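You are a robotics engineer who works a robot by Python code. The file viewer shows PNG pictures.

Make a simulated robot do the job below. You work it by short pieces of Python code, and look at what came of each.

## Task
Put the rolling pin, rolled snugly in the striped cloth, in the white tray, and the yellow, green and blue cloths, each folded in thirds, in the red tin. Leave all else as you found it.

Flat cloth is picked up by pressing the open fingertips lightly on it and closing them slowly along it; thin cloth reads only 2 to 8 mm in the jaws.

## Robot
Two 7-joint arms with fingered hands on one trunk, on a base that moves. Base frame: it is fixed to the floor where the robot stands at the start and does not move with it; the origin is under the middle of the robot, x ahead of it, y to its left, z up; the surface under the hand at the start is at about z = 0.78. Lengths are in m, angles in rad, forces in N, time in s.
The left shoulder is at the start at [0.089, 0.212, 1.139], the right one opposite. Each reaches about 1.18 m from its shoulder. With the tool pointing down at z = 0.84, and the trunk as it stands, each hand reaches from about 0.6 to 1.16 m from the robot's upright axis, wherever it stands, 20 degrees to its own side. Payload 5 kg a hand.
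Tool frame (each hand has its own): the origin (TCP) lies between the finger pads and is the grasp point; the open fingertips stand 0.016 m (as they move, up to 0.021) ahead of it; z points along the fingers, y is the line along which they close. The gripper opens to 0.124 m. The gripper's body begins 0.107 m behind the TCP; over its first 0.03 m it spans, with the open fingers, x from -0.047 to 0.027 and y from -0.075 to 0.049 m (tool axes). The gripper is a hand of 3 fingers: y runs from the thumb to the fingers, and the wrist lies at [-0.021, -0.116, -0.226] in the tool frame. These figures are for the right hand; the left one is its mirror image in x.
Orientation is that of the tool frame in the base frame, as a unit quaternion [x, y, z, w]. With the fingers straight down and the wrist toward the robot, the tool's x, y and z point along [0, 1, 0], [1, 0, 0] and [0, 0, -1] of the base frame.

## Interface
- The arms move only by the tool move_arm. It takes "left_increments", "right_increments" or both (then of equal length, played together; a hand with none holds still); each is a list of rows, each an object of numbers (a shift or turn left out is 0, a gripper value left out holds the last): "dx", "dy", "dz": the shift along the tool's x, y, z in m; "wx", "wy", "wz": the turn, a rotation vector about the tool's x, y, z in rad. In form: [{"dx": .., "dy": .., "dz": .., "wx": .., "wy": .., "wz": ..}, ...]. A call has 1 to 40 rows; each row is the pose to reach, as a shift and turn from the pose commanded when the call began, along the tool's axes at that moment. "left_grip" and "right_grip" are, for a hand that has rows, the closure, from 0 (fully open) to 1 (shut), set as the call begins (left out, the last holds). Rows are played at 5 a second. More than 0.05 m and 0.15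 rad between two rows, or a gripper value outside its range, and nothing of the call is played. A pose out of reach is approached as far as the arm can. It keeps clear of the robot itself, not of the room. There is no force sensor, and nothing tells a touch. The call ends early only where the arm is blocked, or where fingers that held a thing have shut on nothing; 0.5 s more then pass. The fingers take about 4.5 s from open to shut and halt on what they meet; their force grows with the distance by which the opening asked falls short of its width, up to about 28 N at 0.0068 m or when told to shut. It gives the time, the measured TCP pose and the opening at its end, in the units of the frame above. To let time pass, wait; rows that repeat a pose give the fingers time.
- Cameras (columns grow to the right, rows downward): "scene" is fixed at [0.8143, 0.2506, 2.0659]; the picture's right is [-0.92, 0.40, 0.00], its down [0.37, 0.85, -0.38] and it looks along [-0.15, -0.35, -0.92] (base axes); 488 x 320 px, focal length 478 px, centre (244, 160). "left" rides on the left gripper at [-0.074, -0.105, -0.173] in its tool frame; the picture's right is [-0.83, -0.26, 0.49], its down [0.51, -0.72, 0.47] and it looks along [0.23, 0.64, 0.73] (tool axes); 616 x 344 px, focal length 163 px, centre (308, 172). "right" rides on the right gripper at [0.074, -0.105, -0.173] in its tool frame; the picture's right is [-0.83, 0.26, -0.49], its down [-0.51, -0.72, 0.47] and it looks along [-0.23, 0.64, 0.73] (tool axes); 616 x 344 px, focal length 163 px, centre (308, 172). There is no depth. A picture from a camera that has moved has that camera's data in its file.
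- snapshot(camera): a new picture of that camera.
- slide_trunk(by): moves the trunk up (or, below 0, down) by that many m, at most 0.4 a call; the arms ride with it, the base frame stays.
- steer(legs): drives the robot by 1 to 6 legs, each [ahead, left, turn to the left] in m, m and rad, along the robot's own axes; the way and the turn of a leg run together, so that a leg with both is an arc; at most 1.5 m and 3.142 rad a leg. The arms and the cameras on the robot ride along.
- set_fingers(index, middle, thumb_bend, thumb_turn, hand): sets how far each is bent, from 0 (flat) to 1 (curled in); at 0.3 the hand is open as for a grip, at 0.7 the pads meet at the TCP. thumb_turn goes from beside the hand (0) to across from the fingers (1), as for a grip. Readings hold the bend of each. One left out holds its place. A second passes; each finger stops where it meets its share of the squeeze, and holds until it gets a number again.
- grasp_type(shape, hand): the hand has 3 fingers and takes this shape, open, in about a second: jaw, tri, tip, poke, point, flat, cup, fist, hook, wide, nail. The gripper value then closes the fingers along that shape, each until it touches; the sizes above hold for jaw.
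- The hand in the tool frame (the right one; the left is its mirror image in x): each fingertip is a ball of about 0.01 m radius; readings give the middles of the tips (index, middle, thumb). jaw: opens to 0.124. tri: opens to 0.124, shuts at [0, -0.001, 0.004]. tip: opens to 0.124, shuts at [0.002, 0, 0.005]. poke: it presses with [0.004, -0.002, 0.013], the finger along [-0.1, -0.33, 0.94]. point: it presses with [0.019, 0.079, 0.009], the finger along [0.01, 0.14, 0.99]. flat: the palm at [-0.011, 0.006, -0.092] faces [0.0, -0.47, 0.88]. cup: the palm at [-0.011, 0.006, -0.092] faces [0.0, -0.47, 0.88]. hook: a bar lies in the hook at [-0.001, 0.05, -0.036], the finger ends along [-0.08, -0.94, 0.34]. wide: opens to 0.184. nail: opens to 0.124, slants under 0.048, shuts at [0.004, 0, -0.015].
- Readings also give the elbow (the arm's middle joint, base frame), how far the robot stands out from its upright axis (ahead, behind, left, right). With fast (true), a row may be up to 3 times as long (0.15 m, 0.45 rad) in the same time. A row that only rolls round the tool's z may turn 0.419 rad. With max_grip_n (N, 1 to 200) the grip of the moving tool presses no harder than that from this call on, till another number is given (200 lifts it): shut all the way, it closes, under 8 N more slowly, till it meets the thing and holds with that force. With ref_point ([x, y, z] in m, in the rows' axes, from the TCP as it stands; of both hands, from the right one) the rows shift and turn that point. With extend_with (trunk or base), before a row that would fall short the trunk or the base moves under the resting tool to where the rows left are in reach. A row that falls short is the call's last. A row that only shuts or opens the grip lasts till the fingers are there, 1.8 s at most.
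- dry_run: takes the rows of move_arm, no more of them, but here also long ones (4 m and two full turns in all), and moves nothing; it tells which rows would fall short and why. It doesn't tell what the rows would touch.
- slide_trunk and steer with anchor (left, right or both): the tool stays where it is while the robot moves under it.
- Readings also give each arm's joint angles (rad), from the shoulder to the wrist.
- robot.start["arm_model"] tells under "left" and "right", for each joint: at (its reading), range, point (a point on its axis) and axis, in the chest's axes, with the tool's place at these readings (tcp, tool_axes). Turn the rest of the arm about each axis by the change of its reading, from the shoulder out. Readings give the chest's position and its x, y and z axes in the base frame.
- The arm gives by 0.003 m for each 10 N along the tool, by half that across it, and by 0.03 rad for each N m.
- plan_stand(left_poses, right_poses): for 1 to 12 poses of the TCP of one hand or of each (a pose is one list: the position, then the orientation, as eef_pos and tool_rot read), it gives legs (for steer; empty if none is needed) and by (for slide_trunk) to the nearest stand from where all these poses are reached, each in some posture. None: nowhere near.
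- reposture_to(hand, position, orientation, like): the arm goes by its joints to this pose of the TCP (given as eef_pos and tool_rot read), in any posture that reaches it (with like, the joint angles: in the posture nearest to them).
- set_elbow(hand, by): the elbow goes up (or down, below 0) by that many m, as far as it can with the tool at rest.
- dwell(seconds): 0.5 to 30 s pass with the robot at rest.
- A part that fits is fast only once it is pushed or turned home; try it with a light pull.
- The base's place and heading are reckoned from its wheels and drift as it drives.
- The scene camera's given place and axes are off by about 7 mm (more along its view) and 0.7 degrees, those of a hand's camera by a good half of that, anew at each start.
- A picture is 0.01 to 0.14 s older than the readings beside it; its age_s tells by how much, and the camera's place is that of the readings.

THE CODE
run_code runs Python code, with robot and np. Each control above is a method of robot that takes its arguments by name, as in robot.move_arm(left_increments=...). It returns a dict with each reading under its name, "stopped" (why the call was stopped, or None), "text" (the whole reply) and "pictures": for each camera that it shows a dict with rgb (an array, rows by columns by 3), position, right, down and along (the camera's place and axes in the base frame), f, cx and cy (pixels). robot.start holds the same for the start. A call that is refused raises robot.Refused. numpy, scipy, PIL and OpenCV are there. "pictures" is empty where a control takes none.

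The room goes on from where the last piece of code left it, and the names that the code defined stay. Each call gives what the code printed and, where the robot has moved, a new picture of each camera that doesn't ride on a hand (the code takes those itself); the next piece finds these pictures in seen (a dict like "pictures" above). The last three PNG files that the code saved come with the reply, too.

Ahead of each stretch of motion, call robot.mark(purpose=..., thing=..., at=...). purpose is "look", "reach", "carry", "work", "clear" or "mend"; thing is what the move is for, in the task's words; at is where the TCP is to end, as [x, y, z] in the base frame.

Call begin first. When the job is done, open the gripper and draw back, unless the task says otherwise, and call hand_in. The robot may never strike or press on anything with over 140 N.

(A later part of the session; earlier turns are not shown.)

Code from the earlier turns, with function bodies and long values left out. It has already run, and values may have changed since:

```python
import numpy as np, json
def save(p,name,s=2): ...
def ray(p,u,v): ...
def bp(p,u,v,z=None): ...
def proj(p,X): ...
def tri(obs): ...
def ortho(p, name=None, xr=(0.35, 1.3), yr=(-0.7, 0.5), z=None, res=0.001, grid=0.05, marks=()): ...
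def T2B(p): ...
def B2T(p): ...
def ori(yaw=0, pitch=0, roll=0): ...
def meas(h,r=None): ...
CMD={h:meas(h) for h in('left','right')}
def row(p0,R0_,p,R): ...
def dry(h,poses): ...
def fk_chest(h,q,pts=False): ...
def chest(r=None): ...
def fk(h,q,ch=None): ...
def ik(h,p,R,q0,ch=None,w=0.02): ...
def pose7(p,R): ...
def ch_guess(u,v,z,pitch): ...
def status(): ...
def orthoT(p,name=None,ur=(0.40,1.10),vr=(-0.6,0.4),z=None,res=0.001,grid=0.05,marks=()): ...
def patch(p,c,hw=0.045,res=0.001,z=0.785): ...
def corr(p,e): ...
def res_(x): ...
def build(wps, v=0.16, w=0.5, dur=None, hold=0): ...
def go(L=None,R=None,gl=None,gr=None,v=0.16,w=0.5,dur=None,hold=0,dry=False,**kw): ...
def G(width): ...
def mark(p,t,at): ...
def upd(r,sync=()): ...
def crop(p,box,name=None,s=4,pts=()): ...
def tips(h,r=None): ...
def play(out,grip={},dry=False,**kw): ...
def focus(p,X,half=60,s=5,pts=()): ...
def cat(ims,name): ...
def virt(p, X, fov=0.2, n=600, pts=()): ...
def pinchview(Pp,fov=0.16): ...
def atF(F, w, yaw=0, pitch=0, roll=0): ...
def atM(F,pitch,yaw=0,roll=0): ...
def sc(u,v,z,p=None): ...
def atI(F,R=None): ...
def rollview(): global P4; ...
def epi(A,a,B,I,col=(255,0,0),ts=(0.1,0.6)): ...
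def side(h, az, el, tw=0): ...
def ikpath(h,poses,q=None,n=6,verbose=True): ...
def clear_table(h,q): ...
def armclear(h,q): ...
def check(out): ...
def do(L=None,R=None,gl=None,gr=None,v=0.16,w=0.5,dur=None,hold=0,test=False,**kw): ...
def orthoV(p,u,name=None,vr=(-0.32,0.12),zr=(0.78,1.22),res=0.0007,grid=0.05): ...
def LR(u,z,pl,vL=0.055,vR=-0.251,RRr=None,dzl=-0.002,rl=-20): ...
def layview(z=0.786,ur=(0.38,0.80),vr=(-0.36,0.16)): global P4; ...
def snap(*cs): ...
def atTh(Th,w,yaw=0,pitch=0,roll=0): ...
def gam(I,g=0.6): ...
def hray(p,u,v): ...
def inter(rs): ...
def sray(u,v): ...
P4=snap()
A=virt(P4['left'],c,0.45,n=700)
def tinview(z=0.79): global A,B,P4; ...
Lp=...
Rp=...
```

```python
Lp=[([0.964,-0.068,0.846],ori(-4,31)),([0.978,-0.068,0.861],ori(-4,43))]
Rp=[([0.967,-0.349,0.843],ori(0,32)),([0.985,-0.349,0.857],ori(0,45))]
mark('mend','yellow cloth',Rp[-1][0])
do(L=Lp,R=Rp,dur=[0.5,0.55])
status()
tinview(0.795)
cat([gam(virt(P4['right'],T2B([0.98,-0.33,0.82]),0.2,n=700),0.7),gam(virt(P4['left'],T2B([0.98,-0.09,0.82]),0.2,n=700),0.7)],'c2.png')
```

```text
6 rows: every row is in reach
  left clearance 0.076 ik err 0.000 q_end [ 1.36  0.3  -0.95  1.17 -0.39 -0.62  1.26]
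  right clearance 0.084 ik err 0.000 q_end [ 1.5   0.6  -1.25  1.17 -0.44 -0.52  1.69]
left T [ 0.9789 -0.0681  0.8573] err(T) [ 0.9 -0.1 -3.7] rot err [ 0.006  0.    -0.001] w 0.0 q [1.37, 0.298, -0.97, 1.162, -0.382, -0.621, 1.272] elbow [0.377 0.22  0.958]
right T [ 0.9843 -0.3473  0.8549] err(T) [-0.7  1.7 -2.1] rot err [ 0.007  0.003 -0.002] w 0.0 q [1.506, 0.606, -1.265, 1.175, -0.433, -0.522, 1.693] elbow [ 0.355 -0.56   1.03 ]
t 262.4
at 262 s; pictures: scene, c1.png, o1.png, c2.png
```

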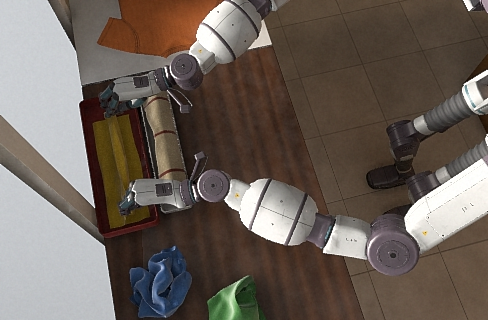

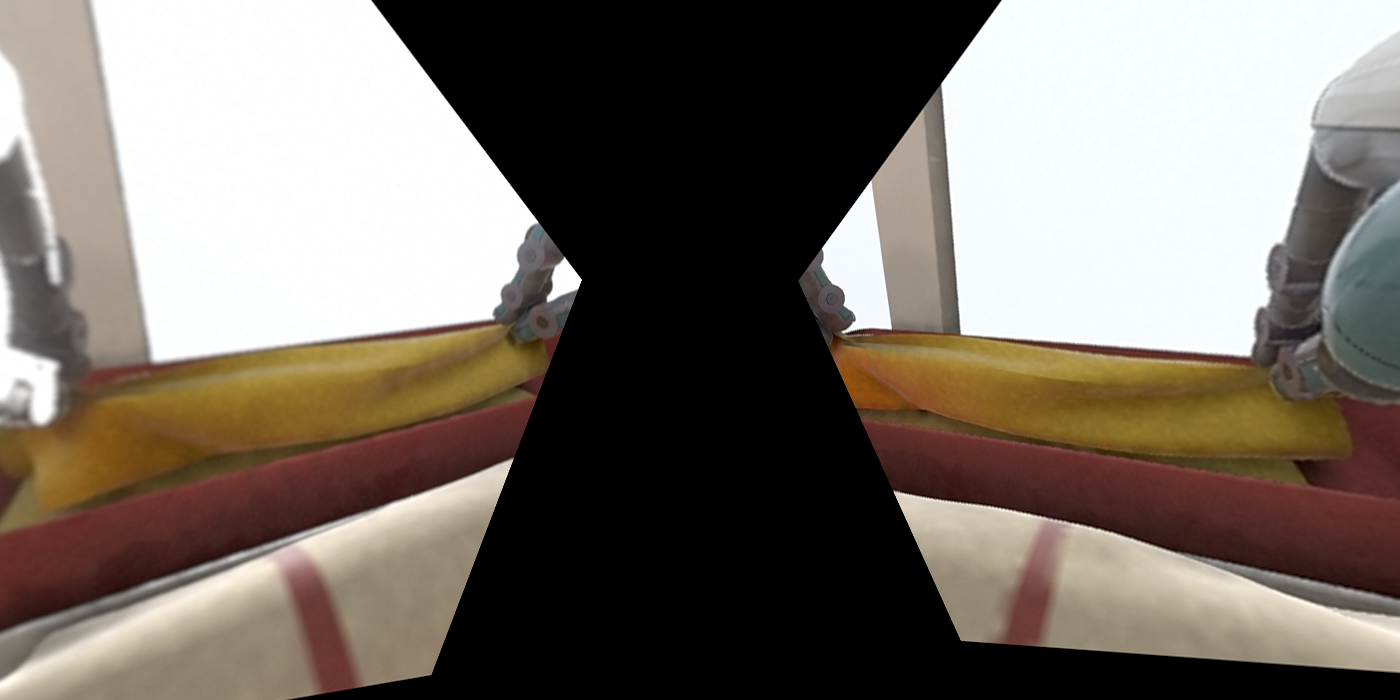

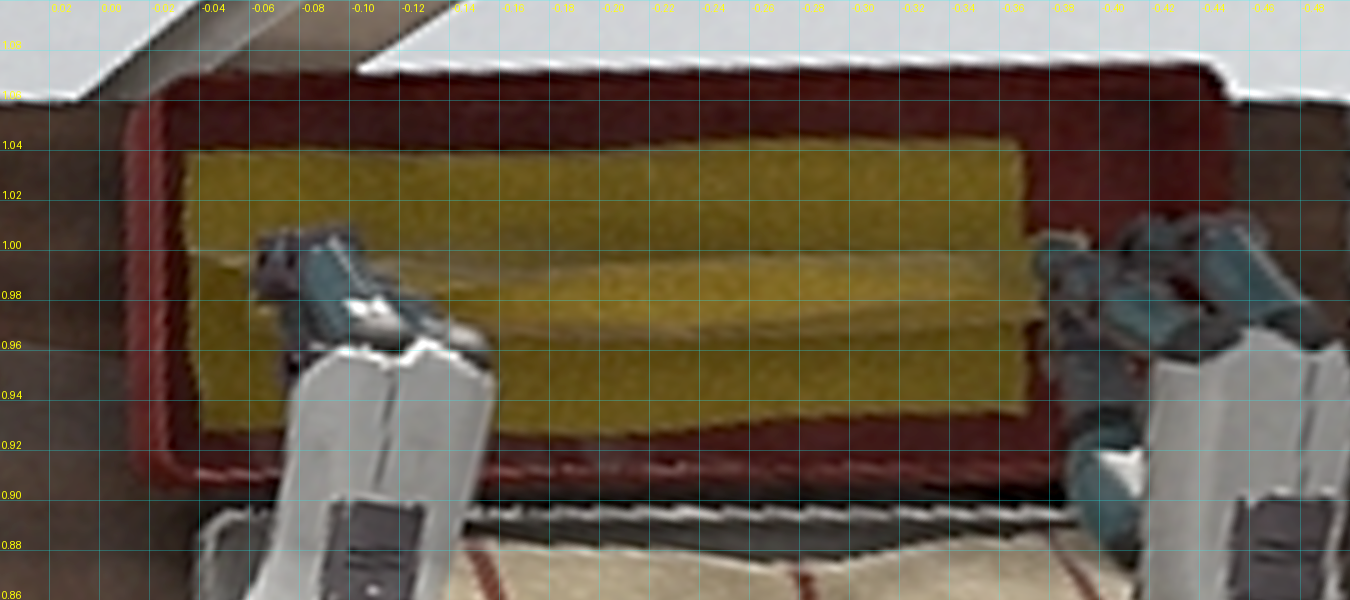

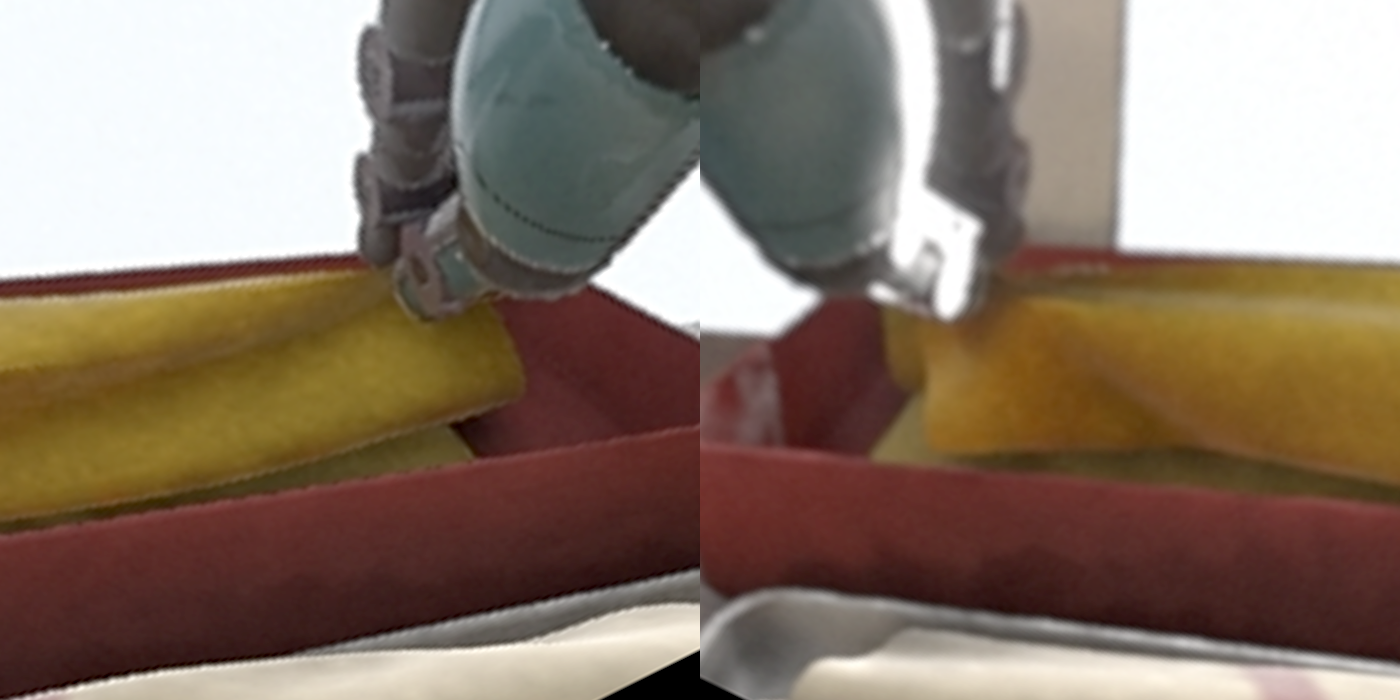

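```python
do(L=[([0.990,-0.068,0.859],ori(-4,44))],R=[([0.999,-0.349,0.855],ori(0,46))],dur=[0.4])
Lp=[([0.989,-0.068,0.859],ori(-4,43)),([0.972,-0.068,0.849],ori(-4,29)),([0.953,-0.068,0.841],ori(-4,12)),([0.939,-0.068,0.843],ori(-4,2)),([0.925,-0.066,0.885],ori(-4,0)),([0.88,-0.05,0.96],ori(-4,3))]
Rp=[([0.998,-0.349,0.855],ori(0,45)),([0.977,-0.349,0.847],ori(0,30)),([0.956,-0.349,0.839],ori(0,12)),([0.941,-0.349,0.841],ori(0,2)),([0.927,-0.349,0.885],ori(0,0)),([0.88,-0.335,0.96],ori(0,3))]
mark('clear','yellow cloth',Rp[-1][0])
do(L=Lp,R=Rp,gl=G(0.022),gr=G(0.022),dur=[0.6,0.55,0.65,0.45,0.45,0.7])
status()
tinview(0.795)
orthoT(P4['right'],'o3.png',ur=(0.86,1.10),vr=(-0.50,0.04),z=0.797,res=0.0004,grid=0.02)
```

```text
2 rows: every row is in reach
  left clearance 0.073 ik err 0.000 q_end [ 1.38  0.28 -0.96  1.12 -0.43 -0.59  1.3 ]
  right clearance 0.077 ik err 0.000 q_end [ 1.5   0.57 -1.24  1.11 -0.51 -0.49  1.74]
17 rows: every row is in reach
  left clearance 0.074 ik err 0.000 q_end [ 1.64  0.38 -0.99  1.34  0.64 -1.31  0.7 ]
  right clearance 0.078 ik err 0.000 q_end [ 1.97  0.7  -1.56  1.37  1.03 -0.99  0.82]
left T [ 0.8817 -0.0495  0.9564] err(T) [ 1.7  0.5 -3.6] rot err [ 0.004 -0.003  0.004] w 0.0224 q [1.677, 0.407, -1.066, 1.332, 0.689, -1.279, 0.735] elbow [0.43  0.267 1.086]
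right T [ 0.8798 -0.3343  0.9586] err(T) [-0.2  0.7 -1.4] rot err [ 0.004  0.001 -0.002] w 0.0228 q [2.075, 0.698, -1.735, 1.372, 1.103, -0.915, 0.871] elbow [ 0.385 -0.596  1.239]
t 267.2
at 267 s; pictures: scene, c1.png, o1.png, o3.png
```

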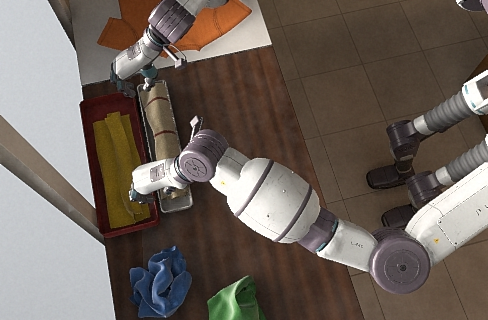

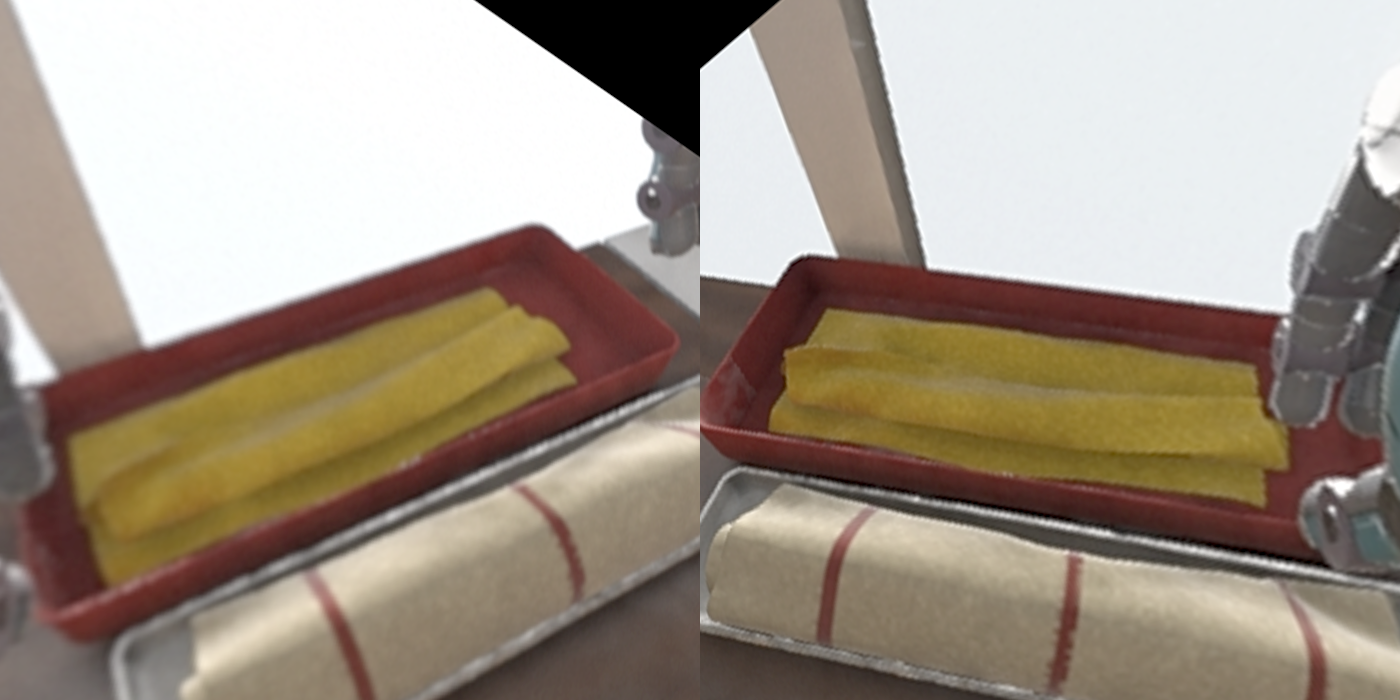

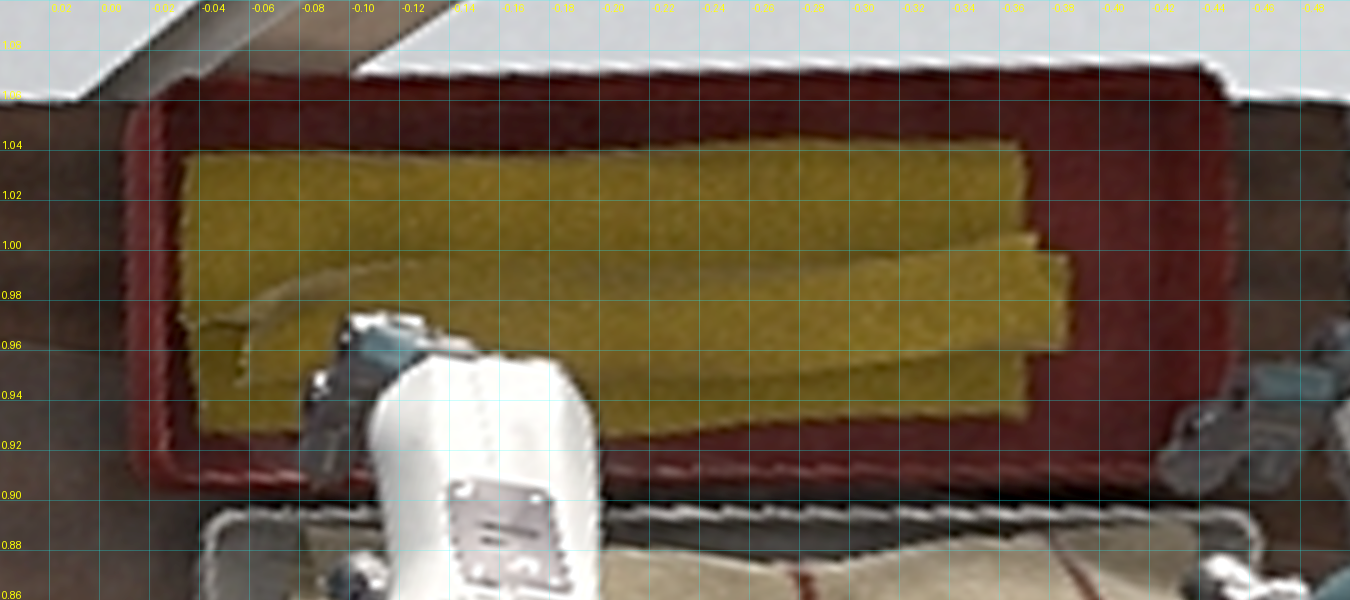

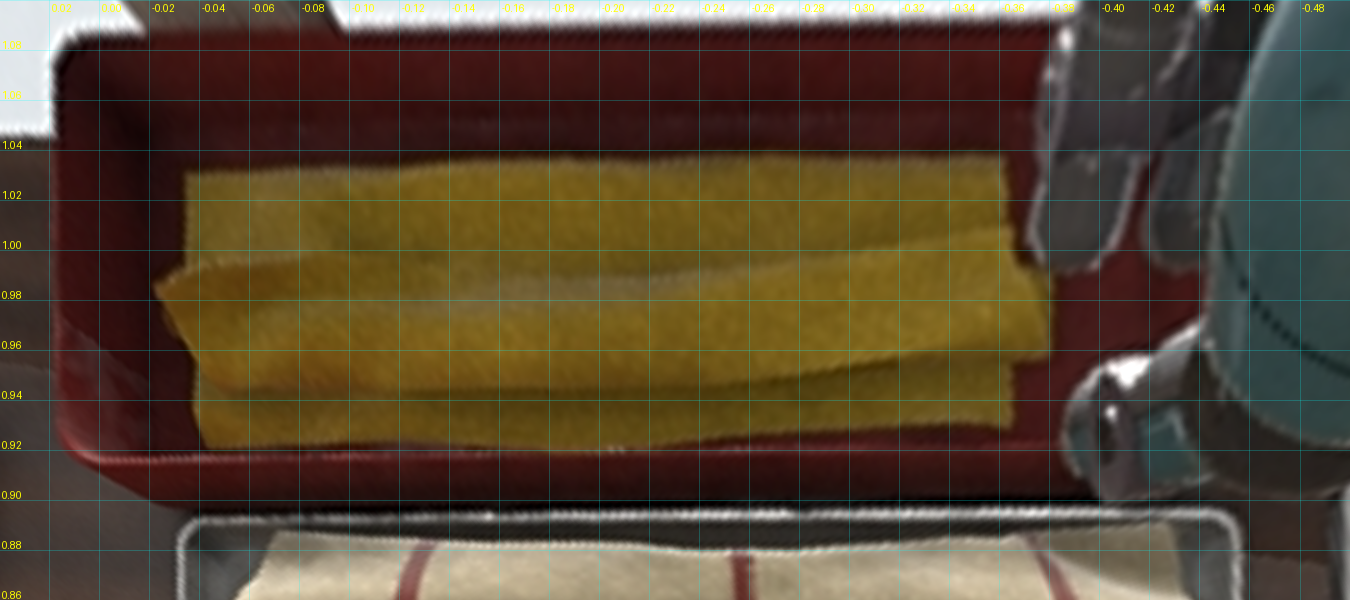

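```python
def pix(p,X): 
    uv,_=proj(p,T2B(X));return float(uv[0]),float(uv[1])
def ob(p,u,v,z): return (p,)+pix(p,[u,v,z])
X,e=tri([ob(P4['scene'],1.006,-0.374,0.795),ob(P4['right'],1.009,-0.365,0.797),(A.cam,520,307)]);print('tongue R',np.round(B2T(X),4),np.round(e,4))
X,e=tri([ob(P4['right'],1.009,-0.365,0.797),(A.cam,520,307)]);print('tongue R hc',np.round(B2T(X),4),np.round(e,4))
X,e=tri([ob(P4['scene'],1.043,-0.369,0.795),ob(P4['right'],1.037,-0.362,0.797),(A.cam,492,288)]);print('apex R',np.round(B2T(X),4),np.round(e,4))
X,e=tri([ob(P4['scene'],0.968,-0.036,0.795),ob(P4['right'],0.985,-0.022,0.797),(A.cam,90,505)]);print('tongue L',np.round(B2T(X),4),np.round(e,4))
X,e=tri([ob(P4['scene'],1.038,-0.037,0.795),ob(P4['right'],1.031,-0.034,0.797),(A.cam,70,437)]);print('apex L',np.round(B2T(X),4),np.round(e,4))
cat([gam(virt(P4['left'],T2B([0.98,-0.08,0.805]),0.2,n=700),0.7),gam(virt(P4['right'],T2B([0.98,-0.08,0.805]),0.2,n=700),0.7)],'c1.png')
cat([gam(virt(P4['left'],T2B([0.98,-0.33,0.805]),0.2,n=700),0.7),gam(virt(P4['right'],T2B([0.98,-0.33,0.805]),0.2,n=700),0.7)],'c2.png')
gam(orthoT(P4['left'],None,ur=(0.86,1.10),vr=(-0.50,0.04),z=0.80,res=0.0004,grid=0.02),0.7).save('o3.png')
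```

```text
tongue R [ 1.0003 -0.3645  0.8096] [0.0029 0.0033 0.004 ]
tongue R hc [ 0.9887 -0.3568  0.8231] [0.001 0.001]
apex R [ 1.039  -0.3671  0.7961] [0.0037 0.0047 0.0052]
tongue L [ 0.9698 -0.0372  0.8118] [0.0076 0.005  0.0079]
apex L [ 1.035  -0.036   0.7967] [0.0026 0.0042 0.0025]
at 267 s; pictures: c1.png, c2.png, o3.png
```

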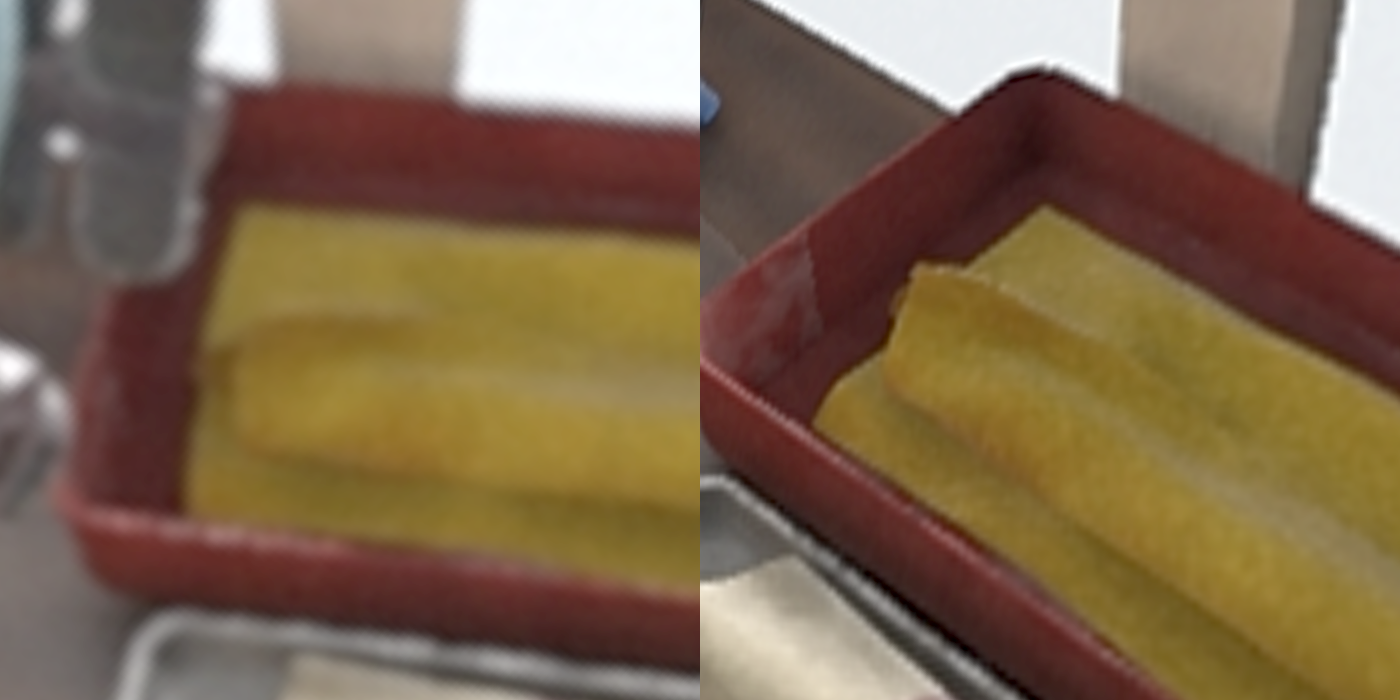

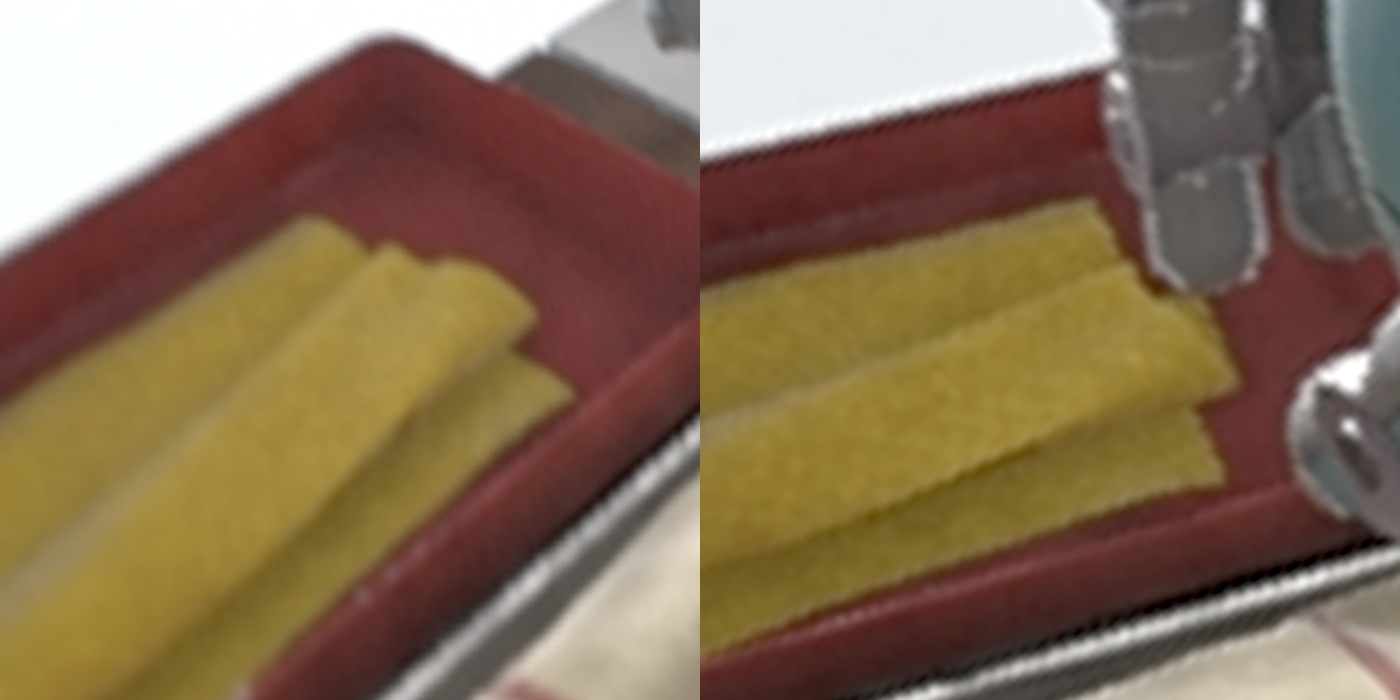

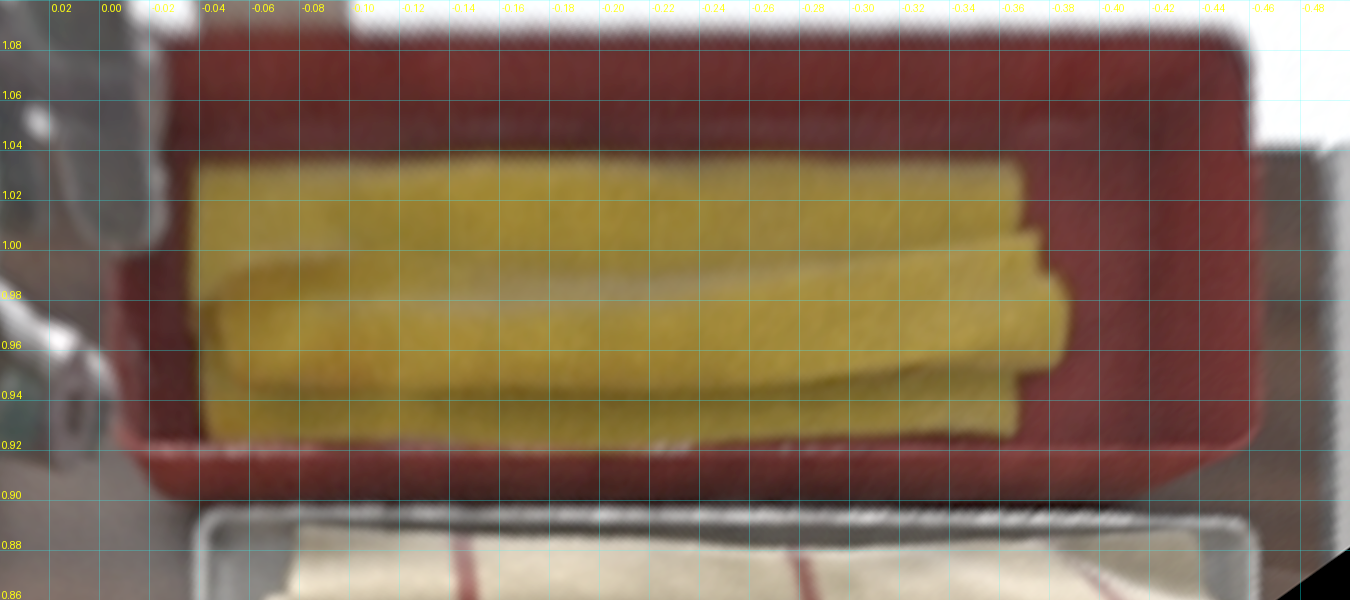

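```python
w=0.036
Lq=atF([1.012,-0.068,0.802],w,-3,0);Rq=atF([1.022,-0.343,0.802],w,3,0)
Lp=[(Lq[0]+[-0.03,0.003,0.085],ori(-3,2)),(Lq[0]+[0,0,0.022],Lq[1]),Lq];Rp=[(Rq[0]+[-0.035,0,0.085],ori(2,2)),(Rq[0]+[0,0,0.022],Rq[1]),Rq]
mark('mend','yellow cloth',Rq[0])
do(L=Lp,R=Rp,gl=G(w),gr=G(w),dur=[0.7,0.7,0.6])
status()
for h in('left','right'): print(h,[np.round(B2T(t),4) for t in tips(h)])
P4=snap();pinchview(P4,0.14)
```

```text
10 rows: every row is in reach
  left clearance 0.172 ik err 0.000 q_end [ 1.69  0.08 -1.08  0.57  0.72 -0.91  0.48]
  right clearance 0.171 ik err 0.000 q_end [ 1.84  0.32 -1.62  0.54  1.4  -0.71  0.26]
left T [ 0.984  -0.0669  0.8031] err(T) [ 0.5 -0.4 -3.4] rot err [0.003 0.003 0.001] w 0.0348 q [1.688, 0.066, -1.052, 0.541, 0.703, -0.902, 0.457] elbow [0.456 0.108 1.082]
right T [ 0.9926 -0.3436  0.8051] err(T) [-0.9  0.9 -1.4] rot err [ 0.003 -0.    -0.003] w 0.0343 q [1.829, 0.314, -1.599, 0.536, 1.395, -0.71, 0.246] elbow [ 0.451 -0.43   1.132]
t 269.7
left [array([ 1.0104, -0.0758,  0.7975]), array([ 1.0122, -0.0524,  0.7982]), array([ 0.9558, -0.0654,  0.8011])]
right [array([ 1.0194, -0.3339,  0.8006]), array([ 1.022 , -0.3579,  0.7996]), array([ 0.9649, -0.3456,  0.8018])]
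at 270 s; pictures: scene, c1.png, c2.png
```

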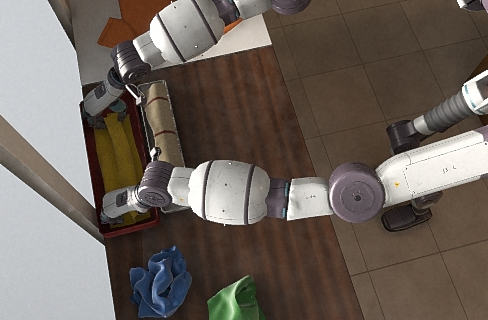

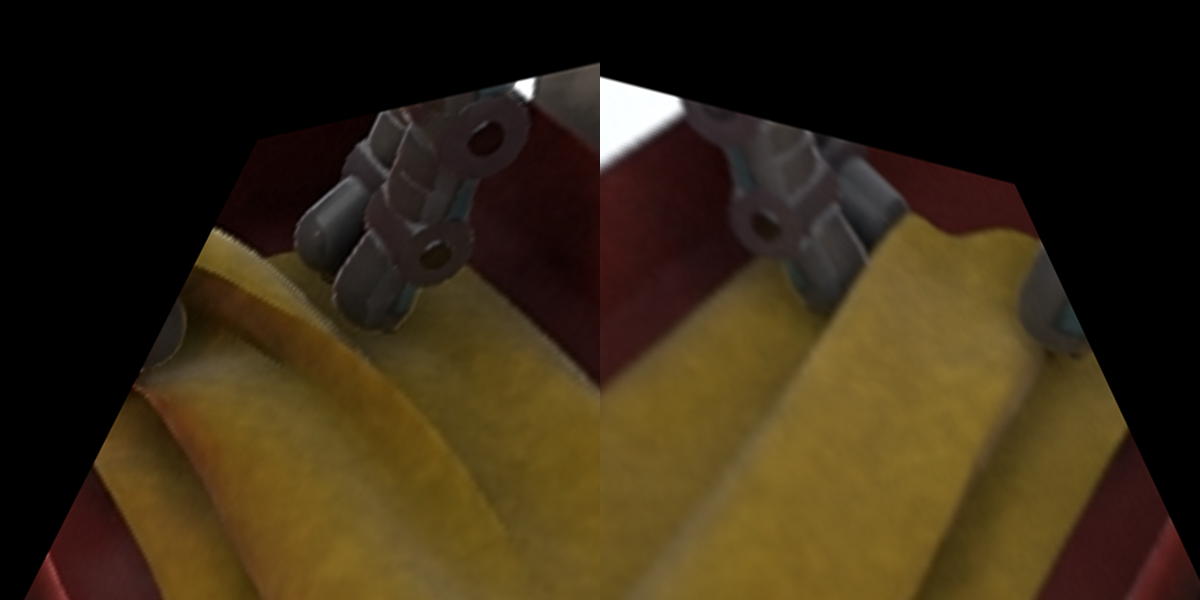

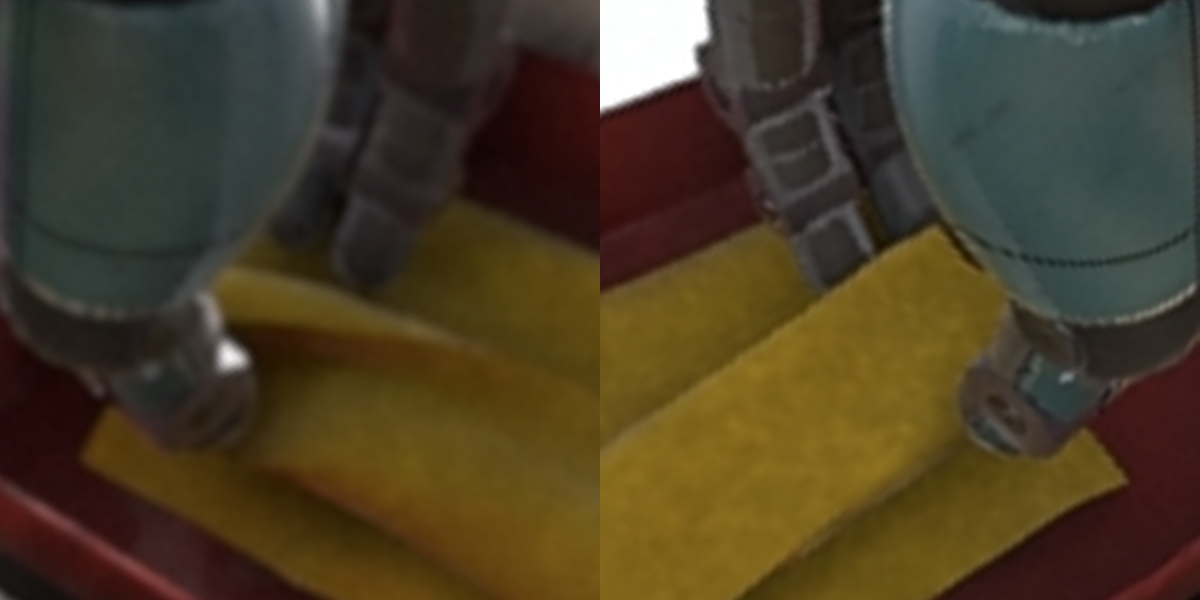

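```python
pL=B2T(CMD['left'][0]);pR=B2T(CMD['right'][0])
Lp=[(pL+[-0.002,0,0.000],None),(pL+[-0.004,0,0.001],None)]
Rp=[(pR+[-0.003,0,-0.001],None),(pR+[-0.006,0,0.000],None)]
do(L=Lp,R=Rp,gl=1,gr=1,dur=[0.6,0.6],hold=2,max_grip_n=25)
status()
Lp=[([0.984,-0.067,0.83],ori(-3,5)),([1.005,-0.067,0.875],ori(-4,27)),([1.015,-0.067,0.903],ori(-4,42))]
Rp=[([0.990,-0.344,0.83],ori(3,5)),([1.008,-0.344,0.875],ori(1,27)),([1.018,-0.344,0.903],ori(0,42))]
do(L=Lp,R=Rp,dur=[0.45,0.7,0.55])
status()
tinview(0.795)
```

```text
8 rows: every row is in reach
  left clearance 0.171 ik err 0.000 q_end [ 1.68  0.09 -1.06  0.6   0.69 -0.93  0.49]
  right clearance 0.170 ik err 0.000 q_end [ 1.83  0.34 -1.62  0.6   1.37 -0.71  0.3 ]
left T [ 0.9804 -0.0664  0.8043] err(T) [ 0.9  0.1 -3.2] rot err [0.003 0.003 0.001] w 0.0 q [1.691, 0.091, -1.094, 0.586, 0.726, -0.913, 0.489] elbow [0.456 0.118 1.081]
right T [ 0.9869 -0.3433  0.805 ] err(T) [-0.7  1.2 -1.5] rot err [ 0.003 -0.    -0.003] w 0.0 q [1.848, 0.342, -1.66, 0.597, 1.408, -0.7, 0.3] elbow [ 0.449 -0.443  1.138]
t 273.3
9 rows: every row is in reach
  left clearance 0.118 ik err 0.000 q_end [ 1.46  0.26 -0.95  1.08 -0.26 -0.6   1.16]
  right clearance 0.142 ik err 0.000 q_end [ 1.56  0.55 -1.17  1.11 -0.17 -0.49  1.39]
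left T [ 1.0161 -0.0671  0.8998] err(T) [ 1.1 -0.1 -3.2] rot err [ 0.005 -0.004 -0.   ] w 0.0 q [1.485, 0.278, -1.016, 1.066, -0.25, -0.6, 1.22] elbow [0.408 0.209 0.999]
right T [ 1.0174 -0.3429  0.902 ] err(T) [-0.6  1.1 -1. ] rot err [0.002 0.006 0.001] w 0.0 q [1.646, 0.576, -1.358, 1.105, -0.19, -0.496, 1.562] elbow [ 0.385 -0.547  1.076]
t 275.6
at 276 s; pictures: scene, c1.png, o1.png
```

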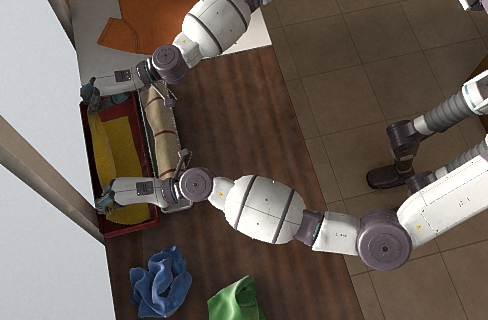

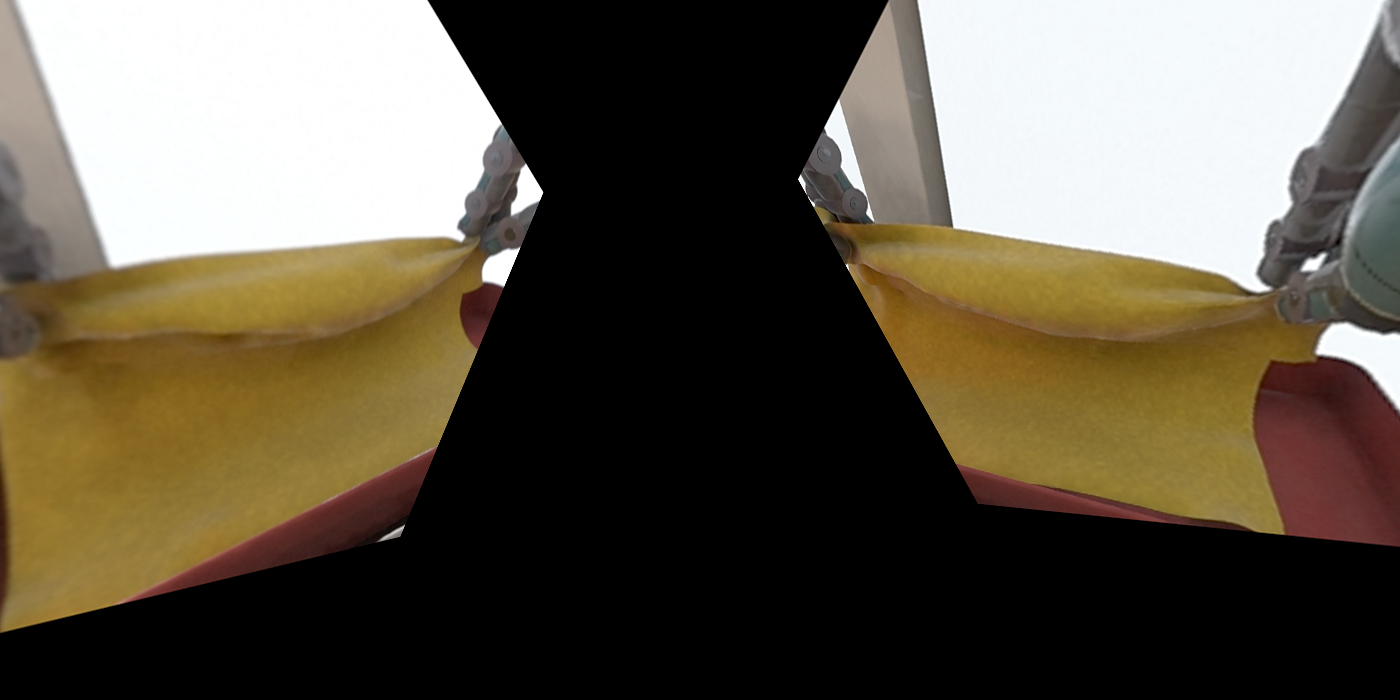

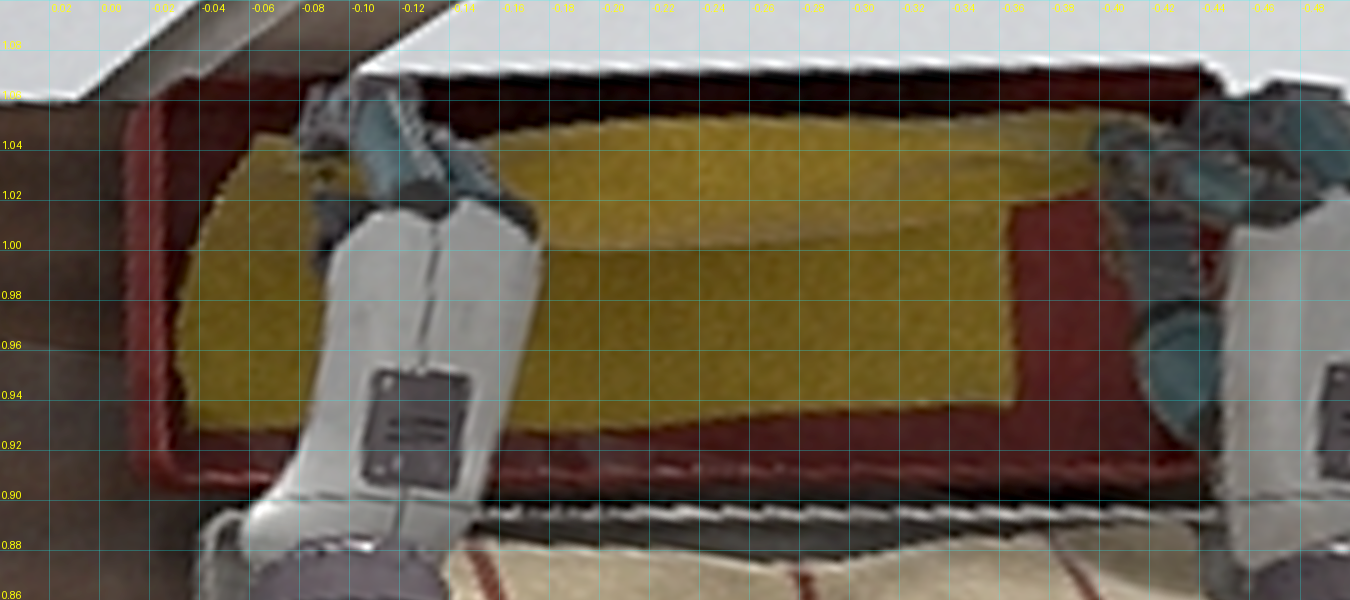

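```python
dv=0.277
path=[(0.995,0.99,30,-0.066),(0.955,1.075,20,-0.06),(0.80,1.085,10,-0.02),(0.60,1.04,-2,0.03),(0.512,1.005,-8,0.036),(0.508,0.982,-9,0.036),(0.545,0.955,-6,0.036),(0.62,0.888,-2,0.036),(0.69,0.822,0,0.036)]
Lp=[([u,v,z-(0.008 if 2<i<8 else 0)],ori(-4,p)) for i,(u,z,p,v) in enumerate(path)];Rp=[([u,v-dv,z],ori(3,p)) for u,z,p,v in path]
mark('mend','yellow cloth',Rp[-1][0])
do(L=Lp,R=Rp,dur=[0.7,0.6,0.75,0.95,0.7,0.45,0.5,0.7,0.8])
status()
layview(0.786,(0.42,0.82),(-0.34,0.14))
```

```text
31 rows: every row is in reach
  left clearance 0.146 ik err 0.000 q_end [ 1.37  0.75 -1.09  1.87  0.59 -1.29  0.95]
  right clearance 0.170 ik err 0.000 q_end [ 1.91  0.79 -1.8   1.86  0.73 -1.04  1.32]
left T [0.6903 0.0361 0.8201] err(T) [ 0.3  0.1 -1.9] rot err [ 0.007 -0.002  0.001] w 0.0 q [1.386, 0.757, -1.112, 1.859, 0.602, -1.276, 0.958] elbow [0.305 0.414 1.019]
right T [ 0.6889 -0.2402  0.8207] err(T) [-1.1  0.8 -1.3] rot err [ 0.003 -0.     0.002] w 0.0 q [1.972, 0.771, -1.88, 1.859, 0.737, -1.007, 1.365] elbow [ 0.361 -0.625  1.195]
t 282.7
at 283 s; pictures: scene, o1.png, o2.png, o3.png
```

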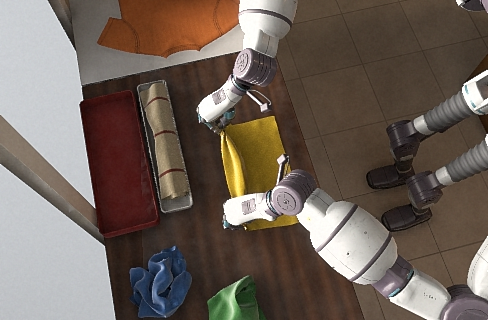

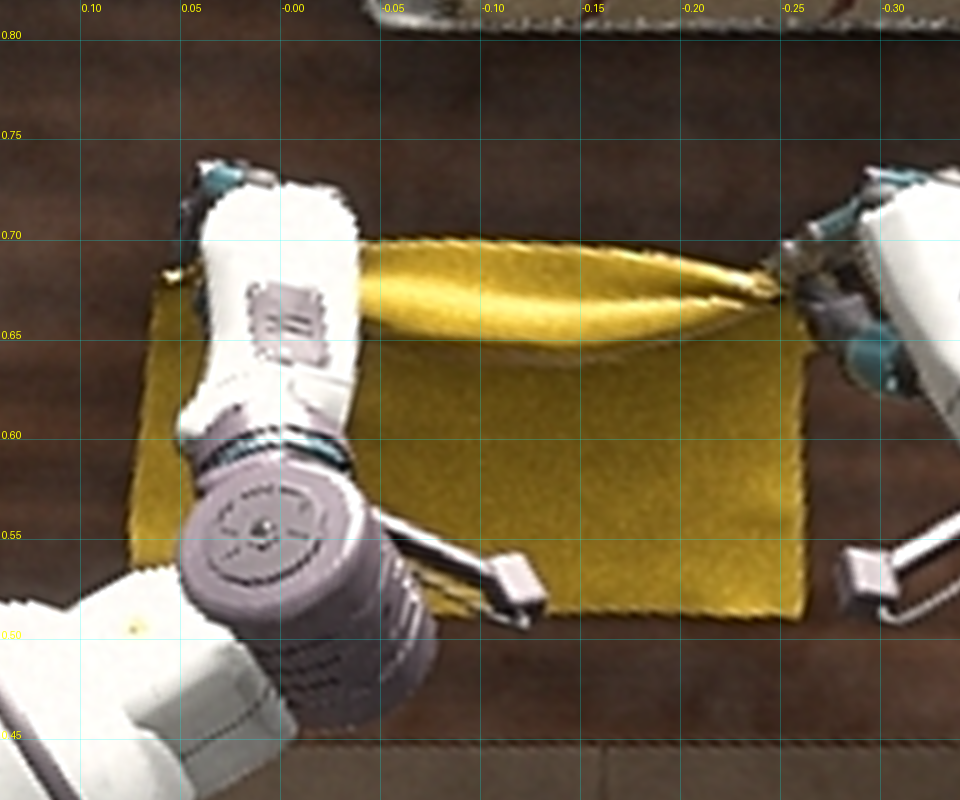

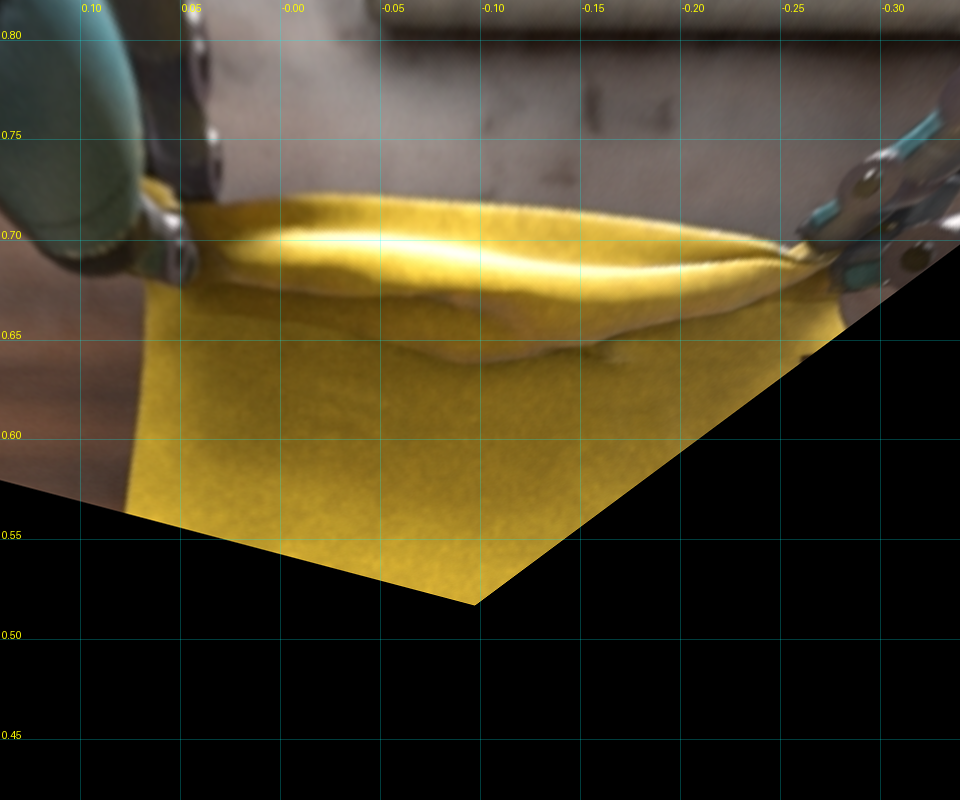

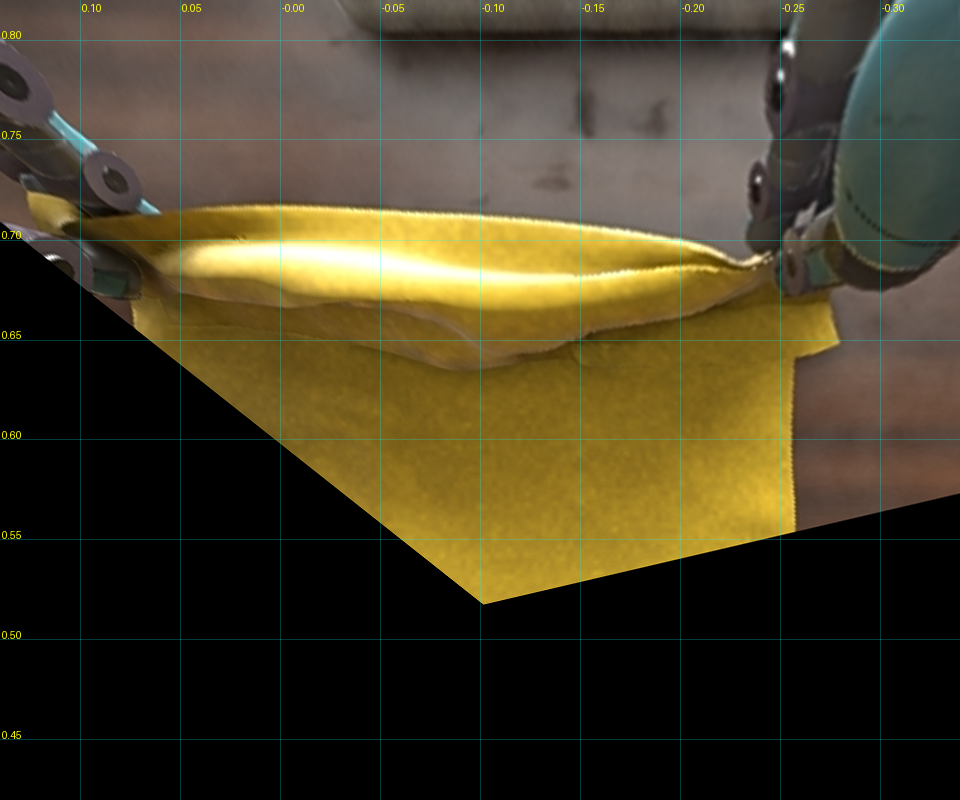

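```python
w=0.06
Lq=atF([0.557,0.055,0.815],w,0,0);Rq=atF([0.555,-0.238,0.815],w,0,0)
Lp=[([0.693,0.036,0.823],ori(-4,0)),([0.69,0.038,0.868],ori(-3,0)),([0.60,0.048,0.868],ori(-1,0)),Lq]
Rp=[([0.693,-0.241,0.823],ori(3,0)),([0.69,-0.241,0.868],ori(3,0)),([0.60,-0.239,0.868],ori(1,0)),Rq]
mark('reach','yellow cloth',Rq[0])
do(L=Lp,R=Rp,gl=G(w),gr=G(w),dur=[0.7,0.5,0.6,0.8])
status()
layview(0.786,(0.42,0.82),(-0.34,0.14))
```

```text
13 rows: every row is in reach
  left clearance 0.166 ik err 0.000 q_end [ 1.22  0.95 -1.13  2.3   0.45 -1.44  1.24]
  right clearance 0.187 ik err 0.000 q_end [ 1.92  0.91 -1.92  2.29  0.52 -1.27  1.64]
left T [0.517  0.0553 0.8181] err(T) [ 0.5  0.3 -1.4] rot err [ 0.006 -0.    -0.002] w 0.0593 q [1.223, 0.955, -1.131, 2.295, 0.456, -1.438, 1.234] elbow [0.221 0.48  1.022]
right T [ 0.5135 -0.2377  0.8189] err(T) [-1.   0.3 -0.6] rot err [0.002 0.001 0.001] w 0.0585 q [1.93, 0.908, -1.937, 2.292, 0.524, -1.264, 1.651] elbow [ 0.312 -0.672  1.183]
t 286.6
at 287 s; pictures: scene, o1.png, o2.png, o3.png
```

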